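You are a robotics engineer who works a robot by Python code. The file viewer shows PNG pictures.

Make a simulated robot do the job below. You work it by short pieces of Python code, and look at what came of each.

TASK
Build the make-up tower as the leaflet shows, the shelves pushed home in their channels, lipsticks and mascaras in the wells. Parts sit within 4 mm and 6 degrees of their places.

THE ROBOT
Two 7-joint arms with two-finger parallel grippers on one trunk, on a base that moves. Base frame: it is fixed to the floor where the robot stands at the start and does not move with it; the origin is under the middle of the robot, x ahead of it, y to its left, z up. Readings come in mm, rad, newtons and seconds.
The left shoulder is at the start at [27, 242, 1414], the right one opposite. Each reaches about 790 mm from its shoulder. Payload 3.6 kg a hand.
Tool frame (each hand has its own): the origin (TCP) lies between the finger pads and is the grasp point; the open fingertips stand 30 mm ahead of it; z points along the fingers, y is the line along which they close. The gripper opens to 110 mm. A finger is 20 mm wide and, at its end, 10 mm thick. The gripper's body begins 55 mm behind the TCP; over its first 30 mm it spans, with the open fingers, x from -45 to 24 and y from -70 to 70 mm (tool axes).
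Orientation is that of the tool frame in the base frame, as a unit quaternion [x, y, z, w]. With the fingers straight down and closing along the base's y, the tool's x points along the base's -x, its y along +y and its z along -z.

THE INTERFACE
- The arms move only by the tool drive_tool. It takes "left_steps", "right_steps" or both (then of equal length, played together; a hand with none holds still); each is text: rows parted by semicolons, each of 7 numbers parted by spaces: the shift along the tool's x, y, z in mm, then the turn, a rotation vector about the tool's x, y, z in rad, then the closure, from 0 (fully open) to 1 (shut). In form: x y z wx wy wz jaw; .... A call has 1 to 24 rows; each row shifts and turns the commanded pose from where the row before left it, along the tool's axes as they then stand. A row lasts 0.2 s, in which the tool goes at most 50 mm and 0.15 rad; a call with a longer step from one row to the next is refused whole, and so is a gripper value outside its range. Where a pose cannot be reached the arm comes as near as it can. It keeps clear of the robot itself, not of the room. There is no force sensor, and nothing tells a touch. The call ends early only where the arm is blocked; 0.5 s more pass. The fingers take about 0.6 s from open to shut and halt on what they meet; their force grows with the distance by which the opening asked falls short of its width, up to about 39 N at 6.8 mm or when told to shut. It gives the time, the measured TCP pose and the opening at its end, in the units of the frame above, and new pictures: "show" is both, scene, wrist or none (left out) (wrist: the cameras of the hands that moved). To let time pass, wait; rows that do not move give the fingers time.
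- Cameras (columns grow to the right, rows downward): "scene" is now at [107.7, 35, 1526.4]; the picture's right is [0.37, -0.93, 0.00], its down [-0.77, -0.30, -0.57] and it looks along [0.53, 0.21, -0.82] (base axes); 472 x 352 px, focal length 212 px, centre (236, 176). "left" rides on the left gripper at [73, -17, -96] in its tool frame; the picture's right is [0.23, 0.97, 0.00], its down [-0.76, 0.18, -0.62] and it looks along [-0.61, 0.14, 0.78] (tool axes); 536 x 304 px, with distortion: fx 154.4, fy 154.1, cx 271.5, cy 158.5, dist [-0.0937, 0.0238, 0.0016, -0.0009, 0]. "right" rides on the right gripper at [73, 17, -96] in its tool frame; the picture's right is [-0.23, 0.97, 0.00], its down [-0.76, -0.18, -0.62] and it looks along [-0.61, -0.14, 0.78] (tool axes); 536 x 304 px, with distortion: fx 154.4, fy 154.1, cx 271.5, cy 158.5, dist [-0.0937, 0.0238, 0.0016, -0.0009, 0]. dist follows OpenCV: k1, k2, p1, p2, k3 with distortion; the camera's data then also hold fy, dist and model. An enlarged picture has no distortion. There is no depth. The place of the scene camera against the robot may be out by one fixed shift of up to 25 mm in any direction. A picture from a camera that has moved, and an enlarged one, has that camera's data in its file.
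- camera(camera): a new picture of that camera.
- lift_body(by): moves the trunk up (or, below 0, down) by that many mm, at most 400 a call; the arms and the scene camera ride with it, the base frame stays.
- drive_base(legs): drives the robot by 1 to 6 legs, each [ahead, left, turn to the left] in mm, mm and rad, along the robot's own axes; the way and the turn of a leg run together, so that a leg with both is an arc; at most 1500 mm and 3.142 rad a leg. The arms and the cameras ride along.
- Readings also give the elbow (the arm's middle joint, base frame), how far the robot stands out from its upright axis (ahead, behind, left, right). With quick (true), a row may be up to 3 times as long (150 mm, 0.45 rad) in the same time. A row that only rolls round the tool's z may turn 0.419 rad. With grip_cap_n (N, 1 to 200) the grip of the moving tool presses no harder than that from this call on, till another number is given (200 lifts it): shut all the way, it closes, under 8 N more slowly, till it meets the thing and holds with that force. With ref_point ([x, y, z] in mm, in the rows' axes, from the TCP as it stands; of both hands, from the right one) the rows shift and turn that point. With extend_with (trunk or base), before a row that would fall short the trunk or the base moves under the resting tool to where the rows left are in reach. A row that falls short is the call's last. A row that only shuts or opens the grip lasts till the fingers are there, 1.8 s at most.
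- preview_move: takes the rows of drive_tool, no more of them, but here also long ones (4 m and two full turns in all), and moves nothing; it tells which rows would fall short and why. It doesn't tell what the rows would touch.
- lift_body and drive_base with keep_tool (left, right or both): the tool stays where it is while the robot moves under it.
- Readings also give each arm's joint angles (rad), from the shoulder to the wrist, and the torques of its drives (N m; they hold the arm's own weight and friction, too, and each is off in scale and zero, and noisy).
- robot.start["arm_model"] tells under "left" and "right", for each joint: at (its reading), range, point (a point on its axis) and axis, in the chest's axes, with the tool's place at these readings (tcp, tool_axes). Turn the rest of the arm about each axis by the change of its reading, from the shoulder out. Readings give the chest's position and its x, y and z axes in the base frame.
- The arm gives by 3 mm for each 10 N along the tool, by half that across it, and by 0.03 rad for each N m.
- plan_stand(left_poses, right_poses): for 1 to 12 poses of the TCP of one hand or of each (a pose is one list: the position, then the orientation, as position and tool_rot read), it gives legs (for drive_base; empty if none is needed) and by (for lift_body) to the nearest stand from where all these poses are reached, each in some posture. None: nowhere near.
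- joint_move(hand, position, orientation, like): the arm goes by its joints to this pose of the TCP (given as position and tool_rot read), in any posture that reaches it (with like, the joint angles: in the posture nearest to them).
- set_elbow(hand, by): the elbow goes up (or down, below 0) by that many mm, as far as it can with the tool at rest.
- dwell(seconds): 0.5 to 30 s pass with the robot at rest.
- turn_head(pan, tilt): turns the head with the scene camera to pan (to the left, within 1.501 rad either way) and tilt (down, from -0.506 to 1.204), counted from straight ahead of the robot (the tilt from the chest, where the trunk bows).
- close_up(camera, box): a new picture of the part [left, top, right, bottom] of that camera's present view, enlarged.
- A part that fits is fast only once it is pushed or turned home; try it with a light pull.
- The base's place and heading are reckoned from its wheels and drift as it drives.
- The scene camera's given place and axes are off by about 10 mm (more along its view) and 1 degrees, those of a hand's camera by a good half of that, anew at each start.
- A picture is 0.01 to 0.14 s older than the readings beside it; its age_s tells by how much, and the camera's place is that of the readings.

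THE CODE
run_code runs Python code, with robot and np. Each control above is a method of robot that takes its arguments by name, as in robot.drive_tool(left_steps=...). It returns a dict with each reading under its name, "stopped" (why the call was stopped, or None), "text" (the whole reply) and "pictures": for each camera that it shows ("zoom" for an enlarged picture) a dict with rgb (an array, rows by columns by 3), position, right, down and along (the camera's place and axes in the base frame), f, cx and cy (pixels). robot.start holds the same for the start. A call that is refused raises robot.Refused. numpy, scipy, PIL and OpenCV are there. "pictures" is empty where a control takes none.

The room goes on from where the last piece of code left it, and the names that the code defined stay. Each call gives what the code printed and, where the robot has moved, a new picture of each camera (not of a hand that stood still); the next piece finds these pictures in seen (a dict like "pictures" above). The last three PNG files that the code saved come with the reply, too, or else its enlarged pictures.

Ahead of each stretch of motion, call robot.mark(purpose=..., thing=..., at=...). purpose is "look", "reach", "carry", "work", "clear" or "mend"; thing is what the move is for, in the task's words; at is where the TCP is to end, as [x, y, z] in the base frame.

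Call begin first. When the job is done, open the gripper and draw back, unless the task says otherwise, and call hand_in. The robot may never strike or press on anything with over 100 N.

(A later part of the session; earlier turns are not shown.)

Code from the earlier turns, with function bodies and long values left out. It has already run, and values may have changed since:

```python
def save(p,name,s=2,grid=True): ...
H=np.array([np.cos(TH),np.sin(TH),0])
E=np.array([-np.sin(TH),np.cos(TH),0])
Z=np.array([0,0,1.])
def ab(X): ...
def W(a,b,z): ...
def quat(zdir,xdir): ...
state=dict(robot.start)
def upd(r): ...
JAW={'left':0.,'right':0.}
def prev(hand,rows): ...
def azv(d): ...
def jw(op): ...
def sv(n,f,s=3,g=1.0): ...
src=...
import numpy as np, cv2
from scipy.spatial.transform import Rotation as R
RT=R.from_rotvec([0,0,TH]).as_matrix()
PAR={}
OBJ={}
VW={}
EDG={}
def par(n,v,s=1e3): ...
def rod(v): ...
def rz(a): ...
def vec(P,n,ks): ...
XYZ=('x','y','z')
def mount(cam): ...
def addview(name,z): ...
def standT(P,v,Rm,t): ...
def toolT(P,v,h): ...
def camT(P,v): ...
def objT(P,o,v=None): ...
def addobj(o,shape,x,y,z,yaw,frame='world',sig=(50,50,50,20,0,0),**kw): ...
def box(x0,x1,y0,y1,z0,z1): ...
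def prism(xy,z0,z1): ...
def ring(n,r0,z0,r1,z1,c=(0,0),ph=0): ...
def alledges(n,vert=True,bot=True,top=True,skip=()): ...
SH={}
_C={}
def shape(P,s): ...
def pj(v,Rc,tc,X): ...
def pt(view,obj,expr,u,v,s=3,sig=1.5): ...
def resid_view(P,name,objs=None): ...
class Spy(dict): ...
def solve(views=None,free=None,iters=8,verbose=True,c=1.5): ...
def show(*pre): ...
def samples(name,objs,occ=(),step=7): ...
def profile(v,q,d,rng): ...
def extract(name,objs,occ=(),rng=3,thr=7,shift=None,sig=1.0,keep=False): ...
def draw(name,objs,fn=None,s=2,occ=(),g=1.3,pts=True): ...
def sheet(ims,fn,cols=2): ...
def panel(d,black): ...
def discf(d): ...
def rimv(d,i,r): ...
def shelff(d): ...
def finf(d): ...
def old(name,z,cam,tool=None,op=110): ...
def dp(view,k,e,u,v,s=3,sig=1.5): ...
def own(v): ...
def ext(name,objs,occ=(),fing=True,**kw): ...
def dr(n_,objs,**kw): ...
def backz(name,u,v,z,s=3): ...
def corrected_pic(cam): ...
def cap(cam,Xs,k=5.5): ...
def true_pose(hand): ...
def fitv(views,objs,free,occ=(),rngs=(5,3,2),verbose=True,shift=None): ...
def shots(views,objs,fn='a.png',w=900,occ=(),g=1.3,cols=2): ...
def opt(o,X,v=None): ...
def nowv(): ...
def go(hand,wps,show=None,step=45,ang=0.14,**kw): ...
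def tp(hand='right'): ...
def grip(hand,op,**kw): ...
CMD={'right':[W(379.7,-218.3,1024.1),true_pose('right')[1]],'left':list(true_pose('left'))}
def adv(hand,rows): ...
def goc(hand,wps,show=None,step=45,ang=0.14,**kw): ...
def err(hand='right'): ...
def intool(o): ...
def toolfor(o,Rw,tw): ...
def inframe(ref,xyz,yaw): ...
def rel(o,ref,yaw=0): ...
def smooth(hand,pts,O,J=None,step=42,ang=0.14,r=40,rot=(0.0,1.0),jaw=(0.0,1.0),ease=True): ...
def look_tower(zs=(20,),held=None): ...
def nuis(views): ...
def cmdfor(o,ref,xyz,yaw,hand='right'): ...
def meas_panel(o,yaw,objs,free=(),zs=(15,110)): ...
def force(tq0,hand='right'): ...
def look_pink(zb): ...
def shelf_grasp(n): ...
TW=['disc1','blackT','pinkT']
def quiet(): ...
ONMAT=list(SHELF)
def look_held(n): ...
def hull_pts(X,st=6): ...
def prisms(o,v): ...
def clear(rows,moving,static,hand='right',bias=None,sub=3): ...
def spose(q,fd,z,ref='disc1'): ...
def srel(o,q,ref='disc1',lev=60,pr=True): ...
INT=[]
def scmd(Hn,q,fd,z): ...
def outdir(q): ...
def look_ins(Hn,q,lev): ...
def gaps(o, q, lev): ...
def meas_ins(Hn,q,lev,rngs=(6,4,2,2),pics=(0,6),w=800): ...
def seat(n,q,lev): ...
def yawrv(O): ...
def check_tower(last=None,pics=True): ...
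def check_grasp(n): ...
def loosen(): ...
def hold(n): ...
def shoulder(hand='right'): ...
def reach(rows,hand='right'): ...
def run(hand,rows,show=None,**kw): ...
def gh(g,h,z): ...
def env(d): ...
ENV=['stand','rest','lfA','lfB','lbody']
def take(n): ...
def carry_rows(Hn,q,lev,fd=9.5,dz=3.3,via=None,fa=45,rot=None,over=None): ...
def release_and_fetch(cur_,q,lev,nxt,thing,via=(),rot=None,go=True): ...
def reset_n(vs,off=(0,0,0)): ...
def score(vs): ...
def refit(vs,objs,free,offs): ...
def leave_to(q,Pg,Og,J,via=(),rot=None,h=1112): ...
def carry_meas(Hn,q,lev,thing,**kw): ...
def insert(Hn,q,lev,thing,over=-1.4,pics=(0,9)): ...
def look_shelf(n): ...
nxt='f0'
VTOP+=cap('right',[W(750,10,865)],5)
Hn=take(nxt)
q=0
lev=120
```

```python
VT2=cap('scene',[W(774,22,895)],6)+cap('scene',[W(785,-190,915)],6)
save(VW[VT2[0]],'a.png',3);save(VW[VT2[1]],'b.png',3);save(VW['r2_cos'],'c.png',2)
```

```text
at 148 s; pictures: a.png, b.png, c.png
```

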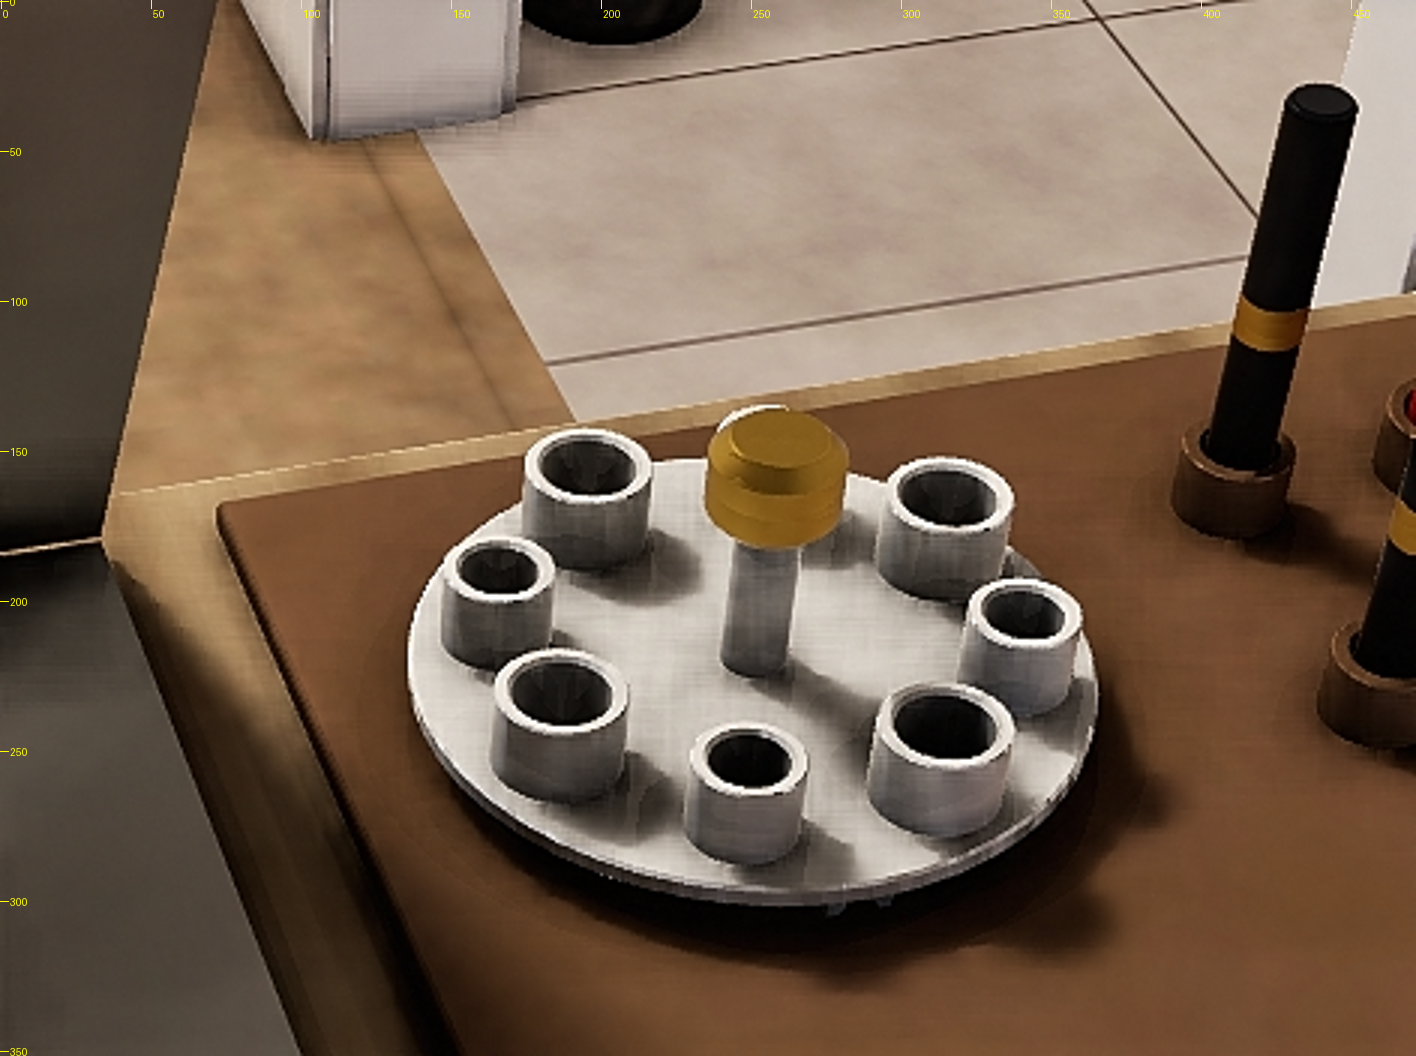

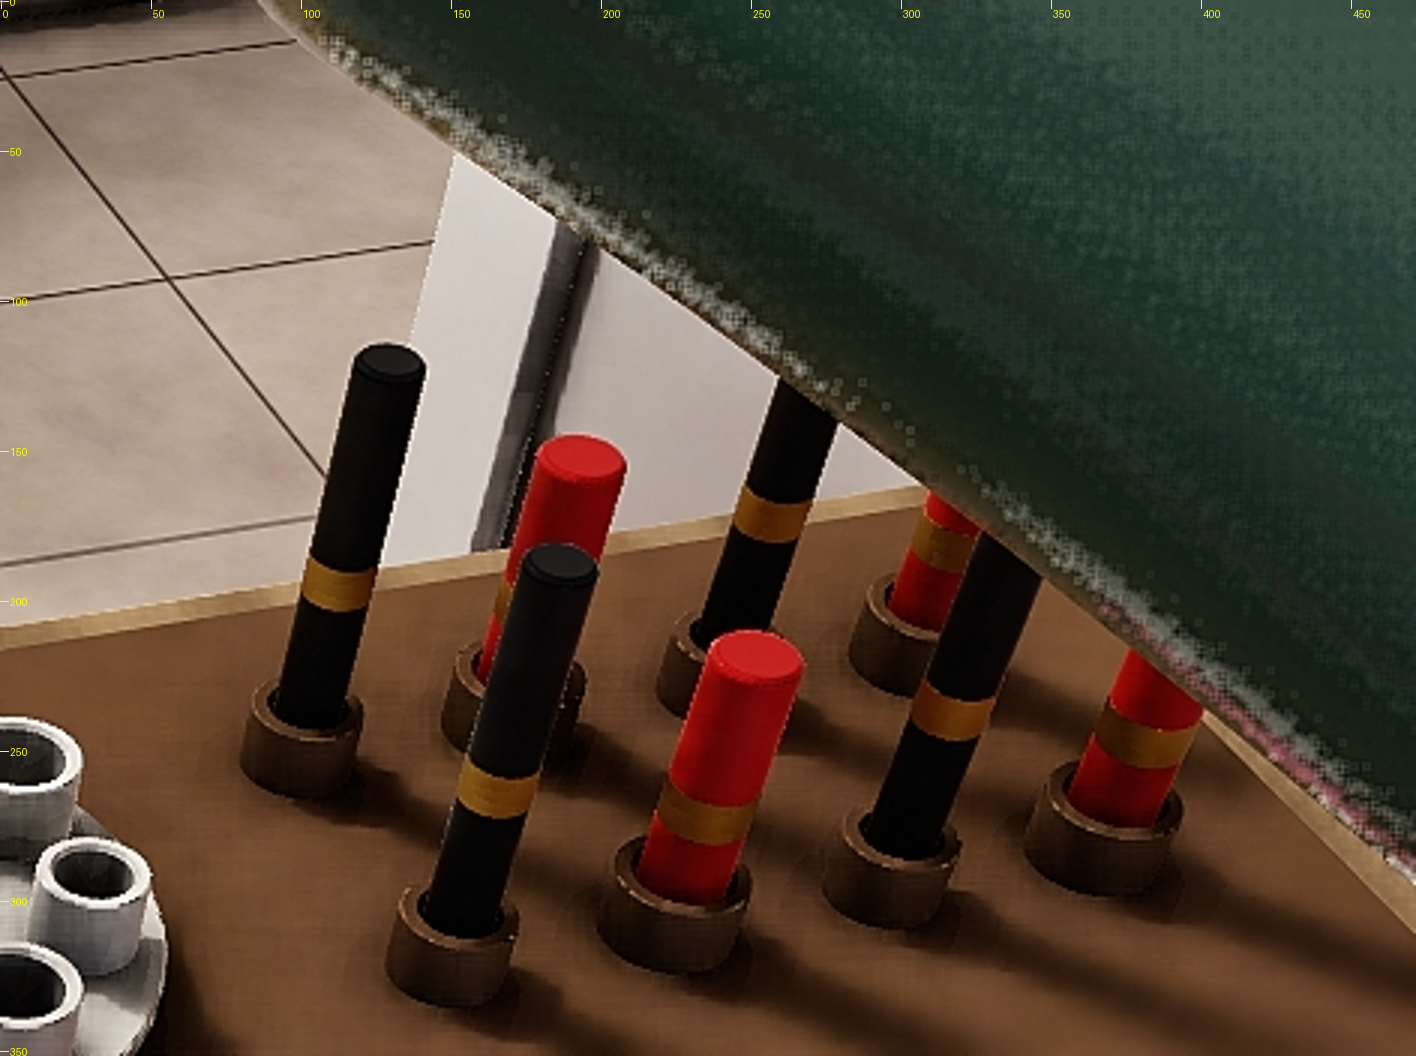

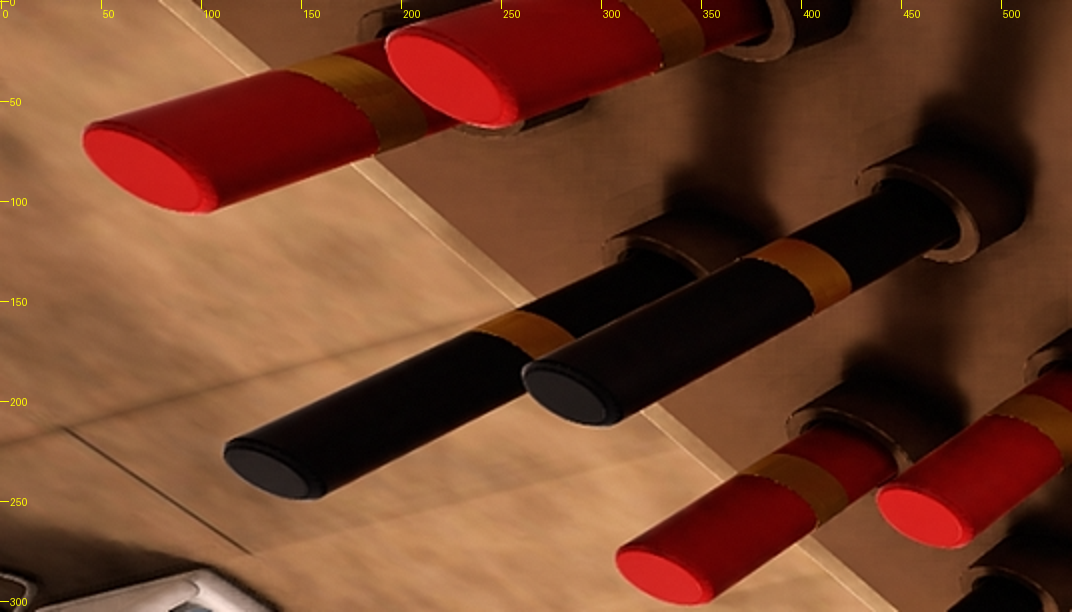

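```python
src2=src[src.index('def samples'):src.index('def profile')].replace("        uv,z=pj(v,Rc,tc,X)\n","""        uv,z=pj(v,Rc,tc,X);Ed=list(Ed)
        for a,b in zip(off[:-1],off[1:]):
            n=(b-a)//2
            if n==32:
                B=X[a:a+n];T=X[a+n:b];N=np.cross(np.roll(B,-1,0)-B,T-B);fc=np.sum(N*(B-tc),1)>0
                Ed+=[(a+i,a+n+i) for i in range(n) if fc[i]!=fc[i-1]]
""").replace("if Ln<4: continue","if Ln<1.5: continue")
exec(src2)
for k,v,s in [('R',70,5),('t',4,1),('rw',52,4),('hw',24,4),('rb',13.7,1),('rs',11.8,1),('rp',6.5,1),('rk',13,1),('k0',48,5),('k1',62,5),('kc',3,1),('rib',8,3)]: par('T.'+k,v,s)
def wellc(d,j): a=np.radians(22.5+45*j);return (d.rw*np.cos(a),d.rw*np.sin(a))
def trayf(d):
    pr=[(ring(48,d.R,0,d.R,d.t),alledges(48,False))]
    for j in range(8): r=d.rb if j%2==0 else d.rs;pr.append((ring(32,r,d.t,r,d.hw,c=wellc(d,j)),alledges(32,False)))
    pr.append((ring(32,d.rp,d.t,d.rp,d.k0),alledges(32,False,top=False)));pr.append((ring(32,d.rk,d.k0+d.kc,d.rk,d.k1-d.kc),[]));pr.append((ring(30,d.rk,d.k1-d.kc,d.rk-d.kc,d.k1),alledges(30,False,bot=False)))
    return pr
SH['tray']=(trayf,'T')
for k,v,s in [('r',9.5,1),('h',75,8),('b0',30,5),('b1',40,5)]: par('LI.'+k,v,s)
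for k,v,s in [('r',7.5,1),('h',110,8),('b0',45,5),('b1',55,5)]: par('MA.'+k,v,s)
def tube(d): return [(ring(32,d.r,0.8,d.r,d.h-0.8),alledges(32,False)),(ring(30,d.r+.1,d.b0,d.r+.1,d.b1),alledges(30,False))]
SH['lip']=(tube,'LI');SH['mas']=(tube,'MA')
addobj('tray','tray',774,22,8,0,sig=(20,20,2,10,0,0),zref='mat.z')
COS=[]
for c_ in range(4):
    for rw_,a_ in(('n',742),('f',820)):
        nm=('m' if c_%2==0 else 'l')+rw_+str(c_);COS.append(nm);addobj(nm,'mas' if c_%2==0 else 'lip',a_,-110-52*c_,0,0,sig=(20,20,0,0,0.7,0.7),zref='mat.z')
def wp(view,j,u,v,s): pt(view,'tray','rw*np.cos(np.radians(%f)),rw*np.sin(np.radians(%f)),hw'%(22.5+45*j,22.5+45*j),u,v,s)
for j,u,v in[(0,588,463),(1,499,569),(2,562,691),(3,749,759),(4,944,722),(5,1024,614),(6,949,494)]: wp(VT2[0],j,u,v,3)
for j,u,v in[(0,436,211),(7,563,219),(6,615,328),(5,561,463)]: wp('l_top',j,u,v,2)
for j,u,v in[(0,187,244),(7,278,253),(6,339,301),(5,337,367),(4,267,409),(3,172,402),(2,111,349),(1,118,287)]: wp('z3',j,u,v,2)
for j,u,v in[(4,378,141),(3,523,157),(5,315,190),(6,359,266)]: wp('r1_top',j,u,v,2)
pt(VT2[0],'tray','0,0,k1',781,438);pt('l_top','tray','0,0,k1',529,388,2);pt('z3','tray','0,0,k1',231,265,2)
for vw,s_,L_ in[(VT2[1],3,[('mf0',390,361),('lf1',581,456),('mn0',560,563),('ln1',755,655)]),('r2_cos',2,[('lf3',142,168),('ln3',445,77),('mf2',269,473),('mn2',567,396),('lf1',659,577),('ln1',921,518)]),('z3',2,[('mf0',543,163),('mn0',549,284),('lf1',650,227),('ln1',660,347),('mf2',790,180),('mn2',809,303),('lf3',890,244)]),('l_cos',2,[('mf0',530,166),('mn0',365,472),('mf2',925,193),('mn2',730,493),('ln1',430,463),('lf1',582,181)])]:
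    for o,u,v in L_: pt(vw,o,'0,0,h',u,v,s_)
VC=VT2+VTOP+['l_top','l_cos','z3','r1_top','r1_cos','r2_cos','r2_cos2','r2_top','s1_top','s1_cos']
FR=['tray.','T.','LI.','MA.']+[c_+'.' for c_ in COS]
solve(VC,free=FR,iters=6);show('tray','T','LI','MA',*COS)
print([backz(VT2[0],*uv,PAR['mat.z']+PAR['tray.z']+4)-vec(PAR,'tray',XYZ) for uv in[(408,655),(1099,695),(790,890)]])
shots([VT2[0],VT2[1]],['tray']+COS,w=900)
```

```text
{'S540': (16, 0.43), 'S541': (8, 0.98), 'l_top': (10, 0.33), 'l_cos': (12, 0.22), 'z3': (146, 0.08), 'r1_top': (8, 0.34), 'r2_cos': (12, 0.11), 'r2_top': (9, 0.1), 's1_top': (38, 0.1), 's1_cos': (16, 0.09)}
tray x=760.97(0.38) y=15.55(0.28) z=7.26(1.69) yaw=0.38(0.27)
T R=70.00(5.00) t=4.00(1.00) rw=54.01(0.25) hw=22.74(1.72) rb=13.70(1.00) rs=11.80(1.00) rp=6.50(1.00) rk=13.00(1.00) k0=48.00(5.00) k1=59.34(1.85) kc=3.00(1.00) rib=8.00(3.00)
LI r=9.50(1.00) h=68.94(0.46) b0=30.00(5.00) b1=40.00(5.00)
MA r=7.50(1.00) h=99.13(0.35) b0=45.00(5.00) b1=55.00(5.00)
mn0 x=726.44(1.36) y=-113.30(1.37) rx=0.01(0.70) ry=-0.03(0.70)
mf0 x=801.43(1.34) y=-112.95(1.37) rx=0.01(0.70) ry=-0.04(0.70)
ln1 x=727.65(1.03) y=-165.54(0.97) rx=0.01(0.70) ry=-0.02(0.70)
lf1 x=802.26(1.04) y=-165.30(0.98) rx=0.00(0.70) ry=-0.03(0.70)
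mn2 x=727.58(1.35) y=-217.72(1.28) rx=0.01(0.70) ry=-0.03(0.70)
mf2 x=802.46(1.34) y=-217.26(1.29) rx=0.01(0.70) ry=-0.04(0.70)
ln3 x=728.22(1.32) y=-270.14(0.96) rx=0.01(0.70) ry=-0.02(0.70)
lf3 x=803.59(1.36) y=-269.64(0.95) rx=0.01(0.70) ry=-0.02(0.70)
[array([ 19.642,  69.399, 862.037]), array([-28.614, -65.907, 862.037]), array([-69.574,  17.151, 862.037])]
at 148 s; pictures: a.png
```

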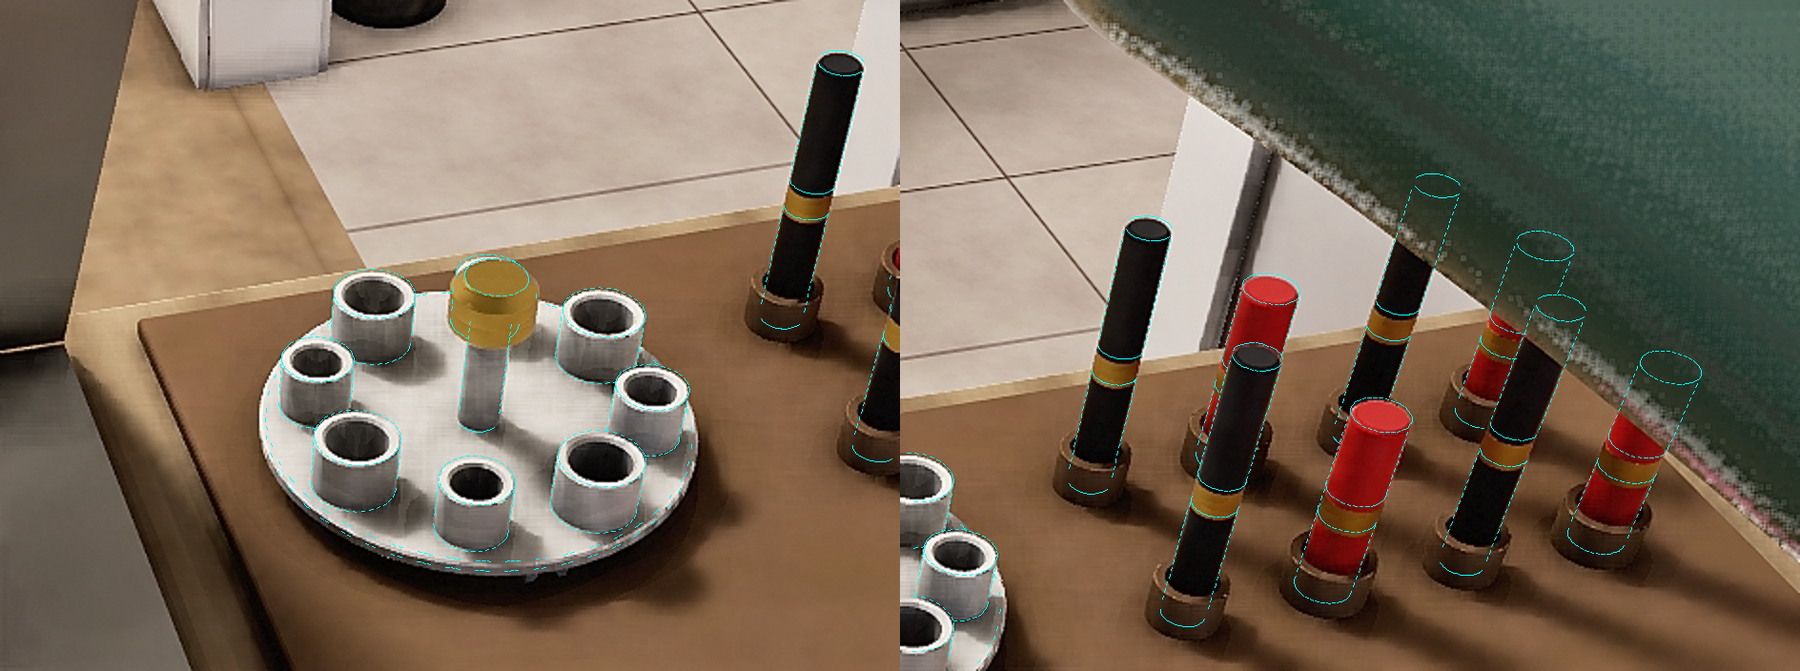

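```python
PAR['T.R']=72;PAR['T.k0']=41;PAR['T.kc']=3.5;PAR['T.rk']=13.5;PAR['LI.b0']=28;PAR['LI.b1']=37;PAR['MA.b1']=53.5;PAR['MA.b0']=44.5
par('CU.rl',14.3,1);par('CU.rm',12.3,1);par('CU.h',14,2)
SH['cupl']=(lambda d:[(ring(32,d.rl,0,d.rl,d.h),alledges(32,False,bot=False))],'CU');SH['cupm']=(lambda d:[(ring(32,d.rm,0,d.rm,d.h),alledges(32,False,bot=False))],'CU')
CUP=[]
for c_ in COS: addobj('c'+c_,'cupl' if c_[0]=='l' else 'cupm',PAR[c_+'.x'],PAR[c_+'.y'],0,0,sig=(2,2,0,0,0,0),zref='mat.z');CUP.append('c'+c_)
for n_ in VC: VW[n_]['old']={o:e for o,e in EDG.get(n_,{}).items()}
for rng in(4,3,2,2):
    for n_ in VC:
        ext(n_,['tray']+COS+CUP,rng=rng,sig=1.3 if VW[n_]['cam']!='left' else 2.0,fing=False)
    solve(VC,free=FR+['CU.']+[c_+'.' for c_ in CUP]+[VW[n_]['skey'] for n_ in VT2[:1]+VTOP[:1]]+[VW[VTOP[1]]['T']['right']],iters=4,verbose=False,c=0.8)
show('tray','T','LI','MA','CU',*COS)
shots([VT2[0],VTOP[2]],['tray']+COS+CUP,w=900)
```

```text
tray x=760.66(0.05) y=15.27(0.04) z=8.91(0.08) yaw=0.36(0.04)
T R=72.09(0.06) t=3.69(0.07) rw=54.10(0.04) hw=22.23(0.08) rb=13.31(0.03) rs=11.39(0.03) rp=6.67(0.09) rk=13.76(0.25) k0=48.00(5.00) k1=59.14(0.13) kc=3.76(0.27) rib=8.00(3.00)
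LI r=9.30(0.03) h=69.88(0.07) b0=30.22(0.10) b1=39.80(0.09)
MA r=7.24(0.02) h=99.89(0.06) b0=45.03(0.09) b1=54.89(0.08)
CU rl=14.39(0.06) rm=12.40(0.05) h=15.53(0.07)
mn0 x=726.47(0.21) y=-114.14(0.16) rx=-0.16(0.12) ry=-0.10(0.16)
mf0 x=801.24(0.21) y=-113.49(0.16) rx=0.01(0.14) ry=0.07(0.18)
ln1 x=727.04(0.27) y=-166.08(0.19) rx=-0.19(0.20) ry=-0.20(0.29)
lf1 x=801.48(0.28) y=-165.55(0.18) rx=-0.15(0.20) ry=0.15(0.29)
mn2 x=727.04(0.24) y=-217.73(0.14) rx=0.01(0.11) ry=-0.07(0.18)
mf2 x=802.05(0.28) y=-217.40(0.17) rx=-0.06(0.13) ry=-0.11(0.22)
ln3 x=727.29(0.32) y=-269.82(0.27) rx=-0.15(0.29) ry=0.06(0.33)
lf3 x=802.25(0.34) y=-269.26(0.22) rx=-0.07(0.24) ry=0.10(0.35)
at 148 s; pictures: a.png
```

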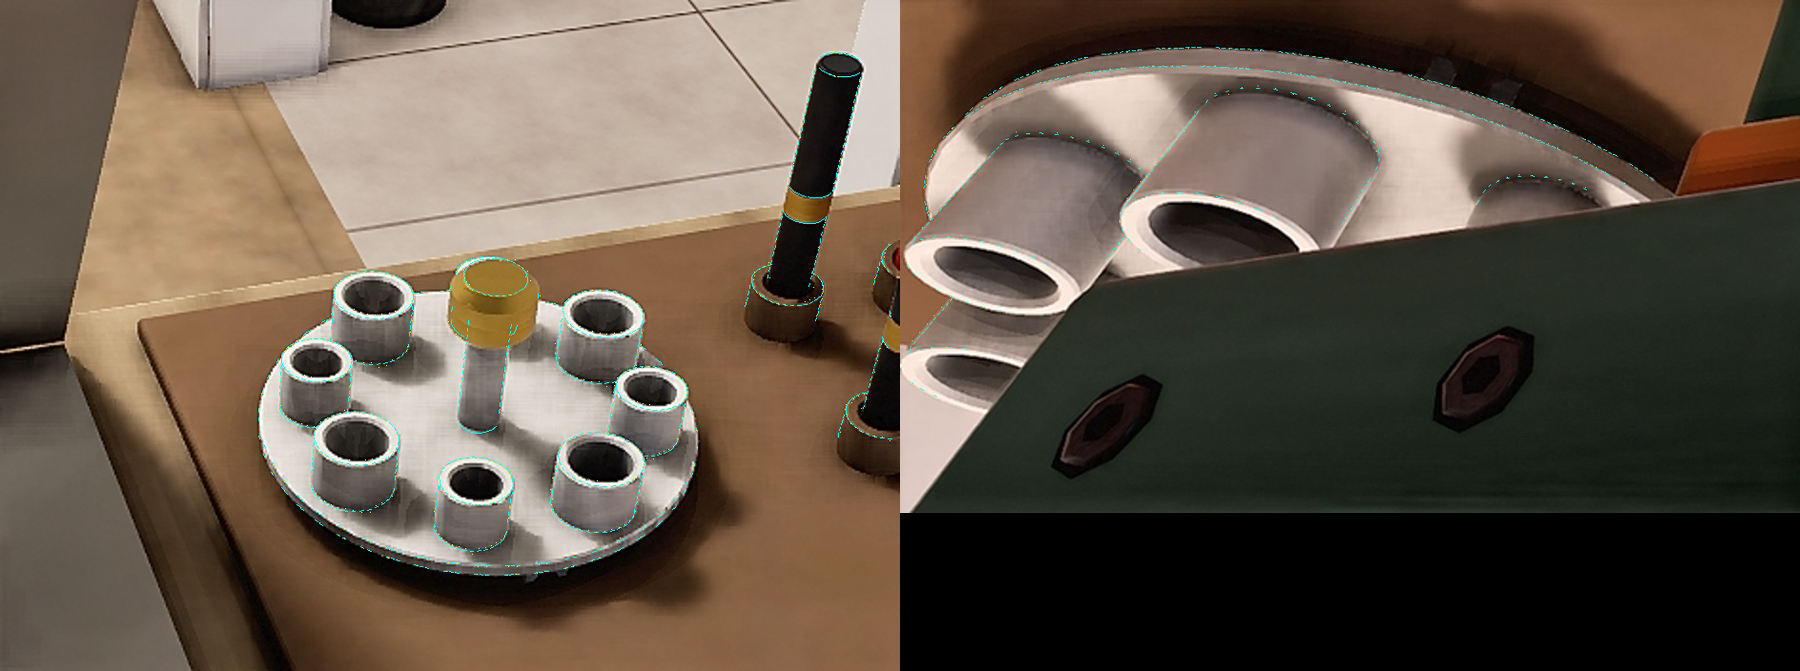

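```python
par('T.k0',41,1);par('T.rk',14,0.3)
SH['env2']=(lambda d:[(box(290,900,-380,-358,800,1500),[]),(box(345,875,-335,115,850,858),[])],'F');_C.clear()
def env(d):
    def az(poly,b0,b1): a=prism(poly,b0,b1);return a[:,[0,2,1]]
    return [(az([(866,852),(858,852),(704,1116),(710,1120)],131,567),alledges(4)),(az([(684,852),(858,852),(746,1060)],214,224),alledges(3)),(az([(684,852),(858,852),(746,1060)],468,474),alledges(3)),(box(672,864,131,567,850,855),alledges(4))]
SH['env']=(env,'F')
def lean(phi,th):
    th=np.radians(th);return quat(-Z*np.cos(th)+azv(phi)*np.sin(th),-azv(phi))
seat('f0',0,120)
Og=lean(0,12);Kc=opt('tray',[0,0,50]);Pg=Kc-Og.apply([0,0,15]);p=CMD['right'][0]
BM=W(-1.0,-1.5,-0.6)
j=JAW['right'];JAW['right']=jw(18)
rows=smooth('right',[p+Z*24,np.r_[(p+outdir(0)*3)[:2],1112],W(580,60,1100),Pg+Z*75-H*25-BM,Pg+Z*25-BM,Pg-BM],Og,jw(50),r=[10,22,90,45,12],rot=(0.15,0.8),jaw=(0.3,0.7));JAW['right']=j
print(len(rows),prev('right',rows));d=reach(rows);op=state['right_opening'];state['right_opening']=20;c=clear(rows[:5],['rfA','rfB'],TW+INT);state['right_opening']=50
c=clear(rows,['rfA','rfB','rbody'],TW+['tray']+COS+ENV);state['right_opening']=op;quiet()
```

```text
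18 every row is in reach
  wrist dist [508, 509, 503, 478, 454, 432, 412, 395, 382, 377, 387, 411, 441, 474, 508, 536, 552, 556]
  clear rfA [9, 16, 28, 28, 27]
  clear rfB [6, 16, 38, 29, 27]
  clear rfA [17, 21, 20, 28, 27, 35, 66, 91, 94, 92, 83, 87, 97, 77, 54, 20, 5, 5]
  clear rfB [45, 46, 46, 29, 27, 26, 33, 51, 70, 72, 67, 52, 47, 55, 55, 21, 7, 7]
  clear rbody [39, 47, 47, 49, 50, 51, 52, 53, 54, 55, 52, 40, 33, 39, 48, 54, 56, 56]
at 148 s; pictures: scene, q.png
```

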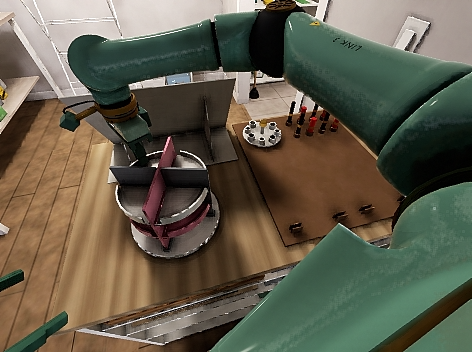

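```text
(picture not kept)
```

```python
robot.mark(purpose='clear',thing='white shelf',at=list(p+Z*24));grip('right',18)
robot.mark(purpose='reach',thing='top tray',at=list(Pg));run('right',rows);err()
vt=check_tower('f0T');show('blackT','pinkT')
vs=cap('right',[(opt('tray',[-15,0,20]),2.6),(opt('tray',[-45,30,15]),4.5),(opt('tray',[-45,-30,15]),4.5),(opt('tray',[0,0,45]),4.5)])
fitv(vs,['tray']+COS,[],rngs=(8,5,3,2));err();print('knob in tool',true_pose('right')[1].inv().apply(Kc-true_pose('right')[0]))
shots([vt[0],vs[0]],TW+INT+['tray'],w=800)
```

```text
at [757.99  16.07 932.1 ] act-cmd [-0.55 -0.71 -0.12] mrad [-0.6  5.4  0.3] op 49.0
disc1 x=494.76(0.38) y=354.10(0.38) z=872.00(0.10) yaw=-16.55(0.13)
  n0T gaps [1.09 1.63 1.05 0.5 ] heights [0.58 1.31 0.29 0.12]
  n2T gaps [0.27 0.16 0.95 1.07] heights [0.25 0.27 0.32 0.39]
  f1T gaps [0.64 0.66 0.63 0.6 ] heights [0.22 0.14 0.25 0.24]
  f3T gaps [0.64 0.66 0.36 0.34] heights [0.26 0.28 0.24 0.16]
  n3T gaps [0.64 0.14 0.49 1.  ] heights [ 0.05 -0.19  0.24  0.6 ]
  f2T gaps [0.94 0.67 0.34 0.61] heights [0.23 0.19 0.22 0.15]
  n1T gaps [0.85 0.95 0.46 0.35] heights [-0.19  0.37 -0.27  0.29]
  f0T gaps [2.47 2.43 2.47 2.5 ] heights [0.4  0.42 0.45 0.58]
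blackT x=0.41(0.25) y=0.09(0.21) z=-0.28(0.12) yaw=89.98(0.13) rx=-0.51(0.10) ry=-0.01(0.08)
pinkT x=-0.25(0.22) y=0.10(0.18) z=-0.25(0.13) yaw=179.98(0.11) rx=-0.22(0.08) ry=0.06(0.08)
{'R548': (368, 0.29), 'R549': (224, 0.24), 'R550': (196, 0.4), 'R551': (246, 0.41)}
  at [756.66  15.16 932.91] act-cmd [-1.88 -1.61  0.69] mrad [1.2 3.2 1.8] op 49.0
knob in tool [-0.643  0.086 16.438]
at 153 s; pictures: scene, right, a.png
```

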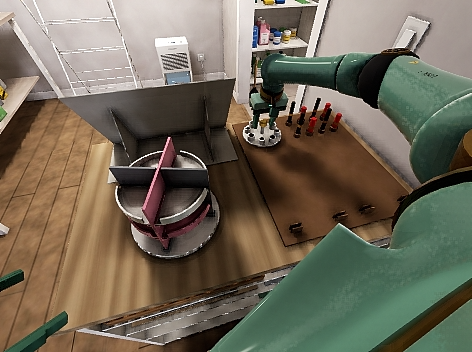

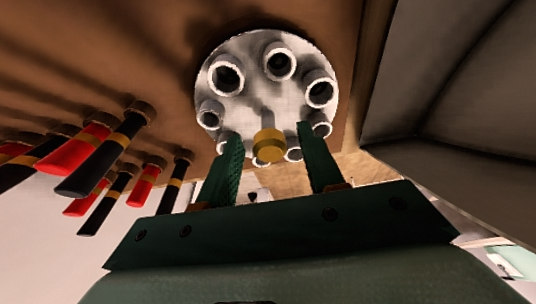

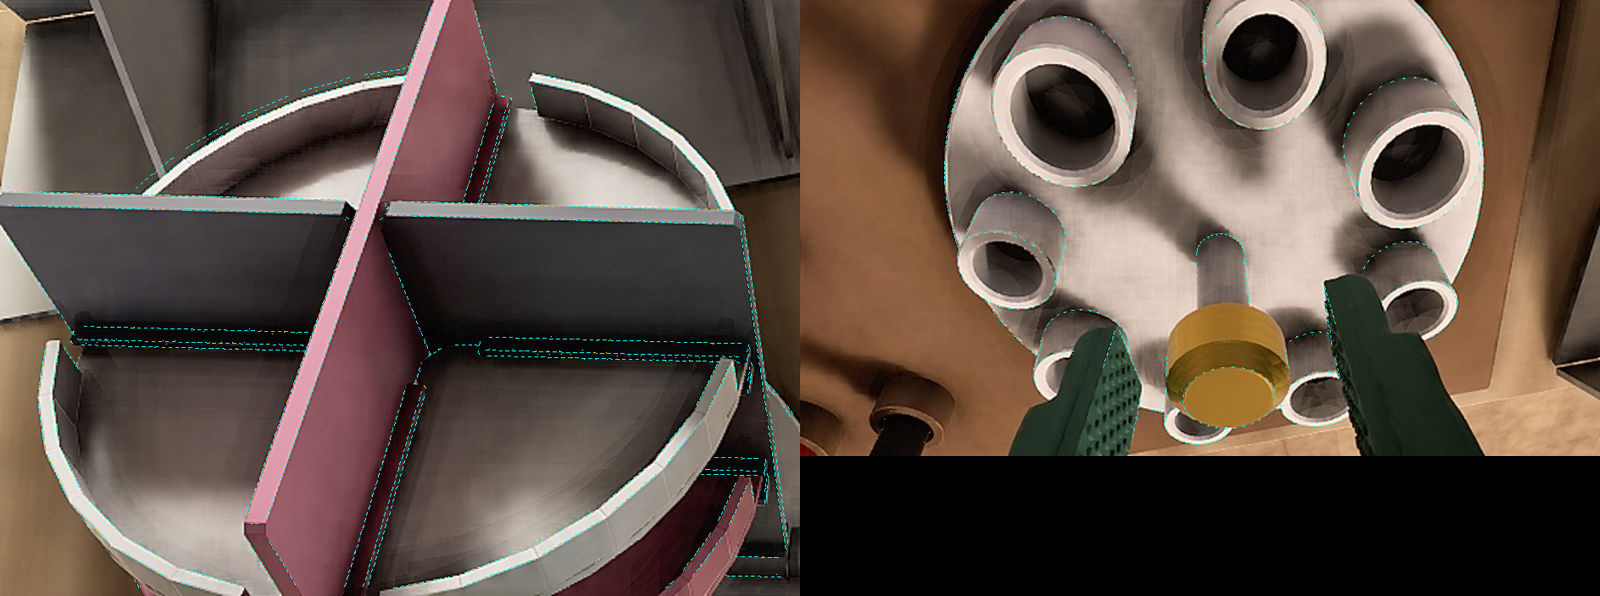

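```python
PAR['f0T.x']=1.9;PAR['f0T.y']=3.0;fitv(vt,TW+INT,['f0T'],rngs=(2,2),verbose=False);gaps('f0T',0,120)
def hold_any(n,nm,sig):
    v=nowv();Ro,to=objT(PAR,n,v);Rt,tt=toolT(PAR,v,'right');R0_=Rt.T@Ro
    addobj(nm,OBJ[n]['shape'],*(Ro.T@(to-tt)),0,frame='right',sig=sig,R0=R0_);return nm
Hn=hold_any('tray','trayH',(1,1,1,1.5,1.5,1.5))
grip('right',0);print(state['right_opening'])
BI=W(-1,-0.5,-1.8)
Pb,Ob=toolfor(Hn,*inframe('disc1',[0,0,180+9+7],0));p=CMD['right'][0]
rows=smooth('right',[p+Z*45,W(600,50,1100),W(500,200,1175),Pb+Z*35-BI,Pb-BI],Ob,r=[30,70,80,25],rot=(0.1,0.7))
print(len(rows),prev('right',rows),ab(Pb));d=reach(rows);c=clear(rows,[Hn,'rbody'],TW+INT+COS+ENV,bias=BI);shots([vt[0]],TW+INT,w=600)
```

```text
f0T gaps [0.34 0.37 0.3  0.27] heights [ 0.12 -0.05  0.18  0.13]
27.0
17 every row is in reach [ 490.909  355.153 1133.963]
  wrist dist [552, 537, 505, 471, 438, 406, 378, 355, 340, 330, 327, 334, 348, 369, 392, 402, 399]
  clear trayH [12, 34, 43, 44, 48, 53, 56, 60, 61, 46, 36, 44, 51, 53, 51, 33, 16]
  clear rbody [57, 55, 48, 41, 37, 34, 53, 63, 82, 100, 115, 128, 135, 139, 138, 126, 117]
at 154 s; pictures: scene, right, a.png
```

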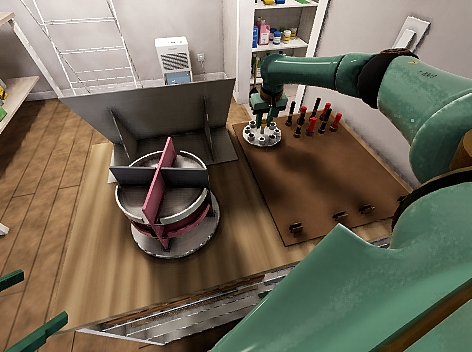

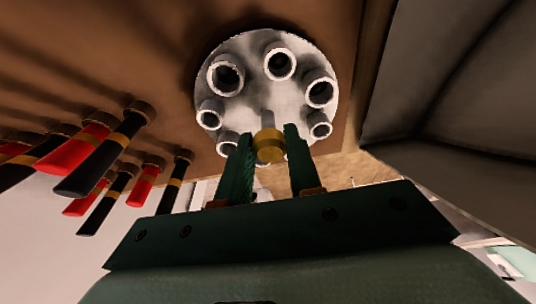

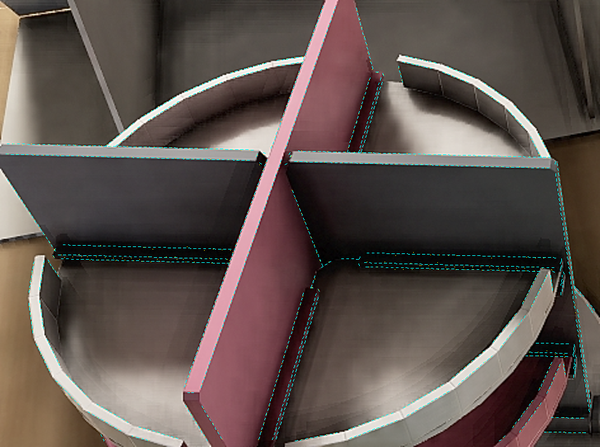

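```python
robot.mark(purpose='carry',thing='top tray',at=list(Pb));run('right',rows);err()
def meas_tray(Hn,rngs=(8,5,3,2,2)):
    loosen()
    vs=cap('right',[(opt(Hn,[-15,0,20]),2.6),(opt(Hn,[-60,30,5]),4),(opt(Hn,[-60,-30,5]),4),(opt('disc1',[0,90,170]),4),(opt('disc1',[0,-90,170]),4)])
    vs+=cap('left',[(opt('disc1',[0,0,190]),5.5),(opt('disc1',[0,0,100]),4.5),(opt('disc1',[0,0,30]),4.5)])+cap('scene',[(opt('disc1',[0,0,190]),5),(opt('disc1',[-30,0,100]),4.5),(opt('disc1',[-50,0,20]),4.5)])
    fitv(vs,TW+INT+[Hn],[Hn]+TW,rngs=rngs,verbose=False)
    print('  res',[round(float(np.median(abs(resid_view(PAR,n_)))),2) if EDG.get(n_) else None for n_ in vs]);show(Hn,*TW);err();rel(Hn,'disc1',0)
    print('  cross top',RT.T@opt('blackT',[0,0,180]),RT.T@opt('pinkT',[0,0,180]),'tray',RT.T@opt(Hn,[0,0,0]))
    return vs
vs=meas_tray(Hn);shots([vs[0],vs[8]],TW+INT+[Hn],w=800);shots([vs[5]],None,'b.png',w=1400,g=1.6)
```

```text
at [ 489.99  356.22 1132.8 ] act-cmd [-1.92  0.57 -2.96] mrad [-1.5  2.4  1.3] op 27.0
  res [0.2, 0.15, 0.24, 0.18, 0.38, 0.18, 0.22, 0.19, 0.26, 0.17, 0.11]
trayH x=3.73(0.02) y=0.10(0.02) z=-65.89(0.05) yaw=0.06(0.03) rx=0.01(0.04) ry=0.08(0.05)
disc1 x=494.45(0.29) y=354.08(0.29) z=871.96(0.10) yaw=-16.54(0.07)
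blackT x=0.09(0.22) y=-0.03(0.16) z=-0.25(0.09) yaw=90.02(0.08) rx=-0.48(0.08) ry=0.00(0.08)
pinkT x=-0.39(0.18) y=0.22(0.20) z=-0.30(0.12) yaw=179.99(0.11) rx=-0.25(0.05) ry=0.03(0.08)
  at [ 490.37  356.31 1134.23] act-cmd [-1.54  0.65 -1.53] mrad [-2.4 -0.5  1.5] op 27.0
  rel trayH disc1 [ -0.74   0.94 196.39] deg [-0.11  0.02  0.13]
  cross top [ 493.095  354.457 1051.705] [ 493.818  353.677 1051.655] tray [ 494.004  355.186 1068.348]
at 158 s; pictures: scene, right, a.png, b.png
```

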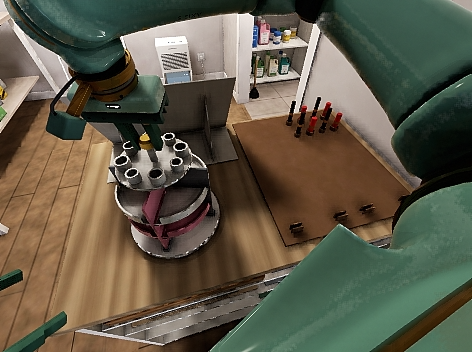

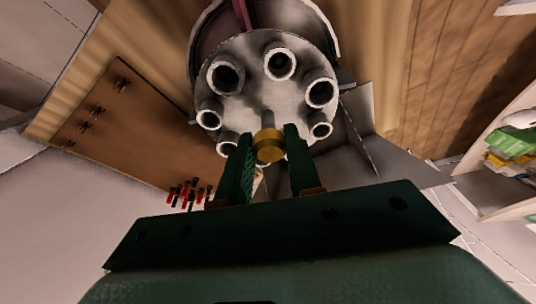

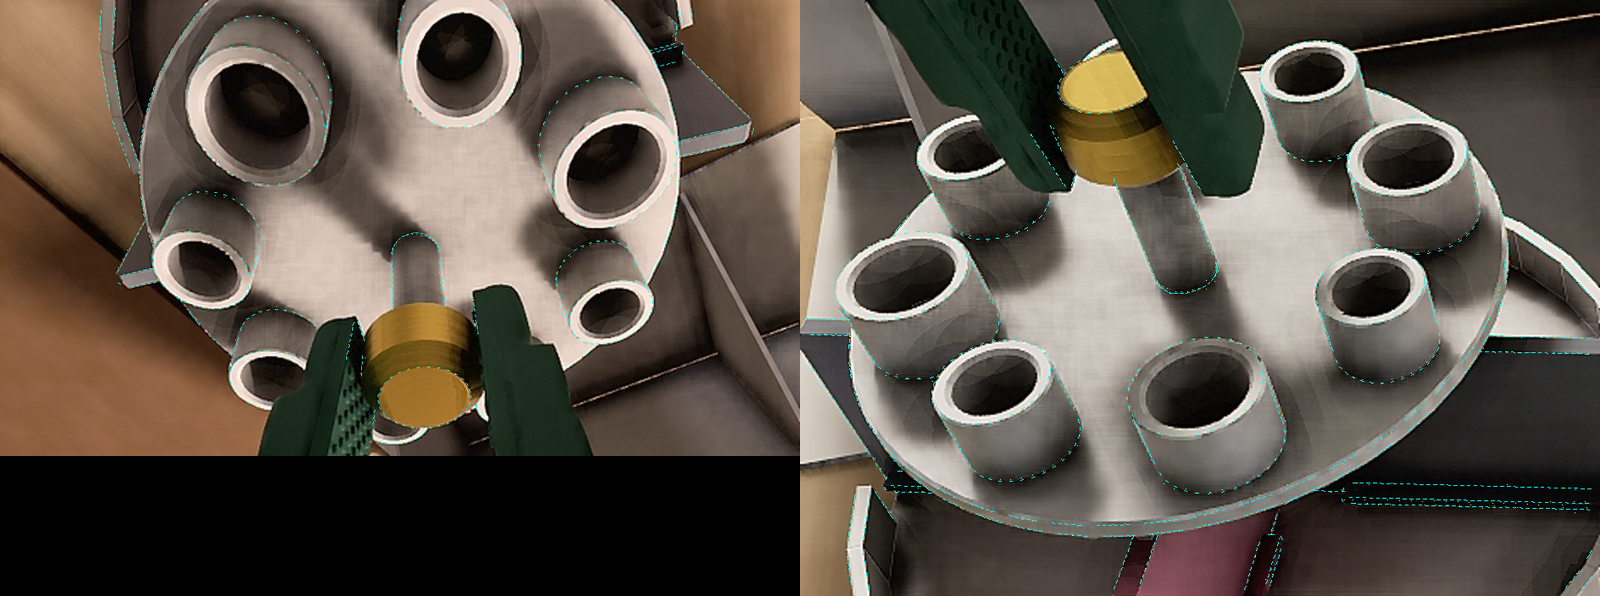

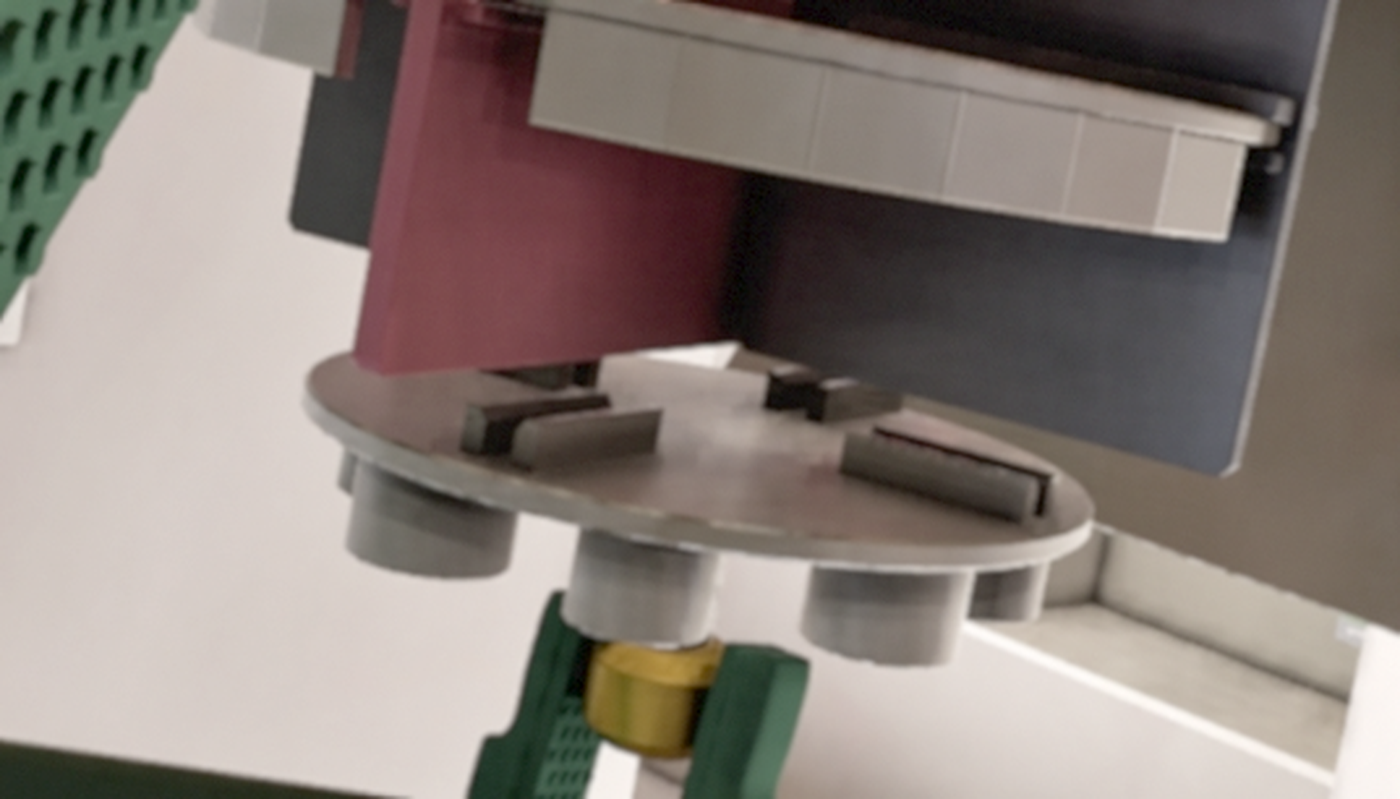

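```python
P1,O1=cmdfor(Hn,'disc1',[-1.0,-0.5,191],0)
robot.mark(purpose='work',thing='top tray',at=list(P1-Z*11));tq0=np.array(state['right_joint torques'])
goc('right',[(P1,O1,1,6),(P1-Z*13.8,O1,1,4.7)]);err();force(tq0)
vs=meas_tray(Hn);shots([vs[5]],TW+INT+[Hn],w=1000,g=1.6)
```

```text
at [ 491.36  355.13 1118.7 ] act-cmd [0.16 0.89 2.13] mrad [-1.4  2.7  3.7] op 27.0
  hand pushes (a,b,z) N [-0.  -0.7 -9. ] Nm [ 0.01 -0.07 -0.02]
  res [0.2, 0.16, 0.21, 0.21, 0.29, 0.21, 0.23, 0.21, 0.24, 0.15, 0.1]
trayH x=3.66(0.02) y=0.13(0.02) z=-65.83(0.05) yaw=0.03(0.03) rx=0.05(0.04) ry=0.15(0.05)
disc1 x=494.90(0.29) y=354.33(0.29) z=872.02(0.10) yaw=-16.55(0.07)
blackT x=-0.13(0.22) y=-0.09(0.15) z=-0.26(0.09) yaw=89.98(0.08) rx=-0.23(0.08) ry=0.01(0.08)
pinkT x=-0.35(0.17) y=0.16(0.17) z=-0.30(0.11) yaw=180.00(0.08) rx=-0.17(0.05) ry=0.07(0.07)
  at [ 490.47  354.89 1118.14] act-cmd [-0.73  0.65  1.57] mrad [-3.5  0.7  3.8] op 27.0
  rel trayH disc1 [ -0.71  -0.69 180.3 ] deg [-0.04  0.11  0.12]
  cross top [ 494.066  354.507 1051.752] [ 494.247  354.127 1051.718] tray [ 494.028  353.875 1052.312]
at 159 s; pictures: scene, right, a.png
```

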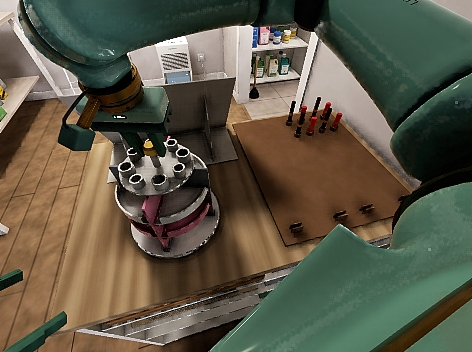

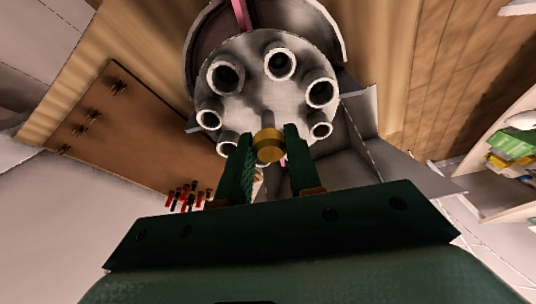

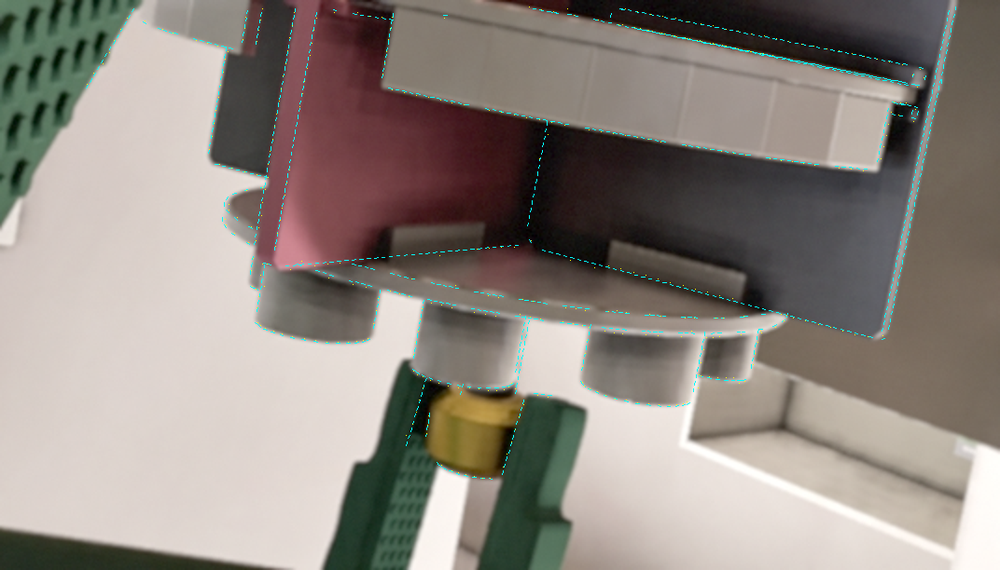

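```python
p,o=CMD['right']
robot.mark(purpose='clear',thing='top tray',at=list(p+Z*70))
grip('right',42)
rows=smooth('right',[p+Z*45,p+Z*70+W(25,-25,0)],o,jw(34),r=[20],jaw=(0.7,1.0));run('right',rows);err()
addobj('trayT','tray',-0.6,-0.6,180.2,0,frame='disc1',sig=(1.5,1.5,0.5,1,0.3,0.3));TW2=TW+['trayT']
vs=cap('right',[(opt('trayT',[-15,0,20]),4),(opt('disc1',[0,70,130]),4),(opt('disc1',[0,-70,130]),4),(opt('disc1',[-70,0,130]),4)])+cap('left',[(opt('disc1',[0,0,190]),5.5),(opt('disc1',[0,0,100]),4.5),(opt('disc1',[0,0,30]),4.5)])+cap('scene',[(opt('disc1',[0,0,190]),5),(opt('disc1',[-30,0,100]),4.5),(opt('disc1',[-50,0,20]),4.5)])
loosen();fitv(vs,TW2+INT,TW2+INT,rngs=(3,2,2),verbose=False);show(*TW2)
for o_ in INT: gaps(o_,OBJ[o_]['q'],OBJ[o_]['lev'])
h=state['robot x, y, heading'][2];leg=rz(-h)@(-100*E)
robot.mark(purpose='reach',thing='lipstick',at=list(opt('ln1',[0,0,70])))
r=upd(robot.drive_base(legs=[[float(leg[0]),float(leg[1]),0]]));print(r['stopped'],r['robot x, y, heading'],ab(r['right_position']),ab(r['right_elbow']),ab(r['left_position']));quiet()
```

```text
at [ 515.07  326.93 1186.4 ] act-cmd [-1.13 -2.31 -0.17] mrad [-4.8  3.7 -0.7] op 33.9
disc1 x=494.74(0.32) y=353.69(0.32) z=872.03(0.10) yaw=-16.65(0.10)
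blackT x=-0.04(0.22) y=-0.03(0.18) z=-0.31(0.12) yaw=90.06(0.10) rx=-0.14(0.08) ry=-0.03(0.08)
pinkT x=-0.32(0.19) y=0.14(0.20) z=-0.27(0.14) yaw=180.06(0.11) rx=-0.14(0.07) ry=-0.02(0.08)
trayT x=-0.29(0.17) y=-0.70(0.16) z=180.29(0.13) yaw=0.07(0.10) rx=-0.07(0.06) ry=0.14(0.06)
  n0T gaps [0.99 1.14 0.5  0.34] heights [0.51 0.98 0.3  0.11]
  n2T gaps [0.33 0.22 0.8  0.92] heights [0.26 0.35 0.3  0.35]
  f1T gaps [0.48 0.41 0.7  0.79] heights [0.27 0.3  0.29 0.26]
  f3T gaps [0.66 0.57 0.52 0.59] heights [0.31 0.35 0.29 0.31]
  n3T gaps [0.8  0.38 0.54 0.97] heights [ 0.29 -0.05  0.48  0.81]
  f2T gaps [ 2.88  0.67 -2.24 -0.04] heights [ 0.08 -0.31  0.21  0.42]
  n1T gaps [1.05 1.11 0.21 0.13] heights [-0.13  0.34 -0.13  0.54]
  f0T gaps [0.29 0.55 0.52 0.28] heights [0.27 0.35 0.27 0.17]
None [-7.2, 182.0, 0.685] [ 514.161  232.756 1186.2  ] [ 481.716  -46.357 1356.5  ] [ 306.165  476.909 1001.3  ]
at 163 s; pictures: scene, right, left, q.png
```

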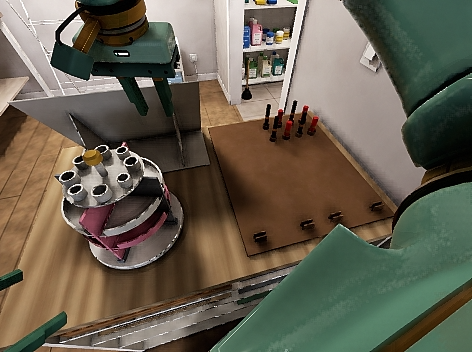

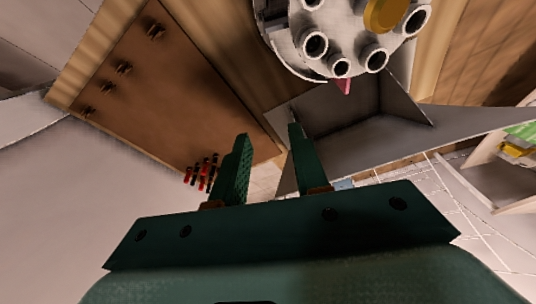

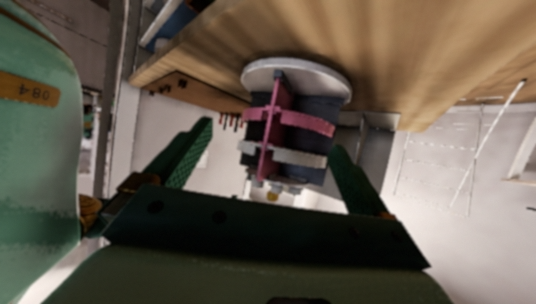

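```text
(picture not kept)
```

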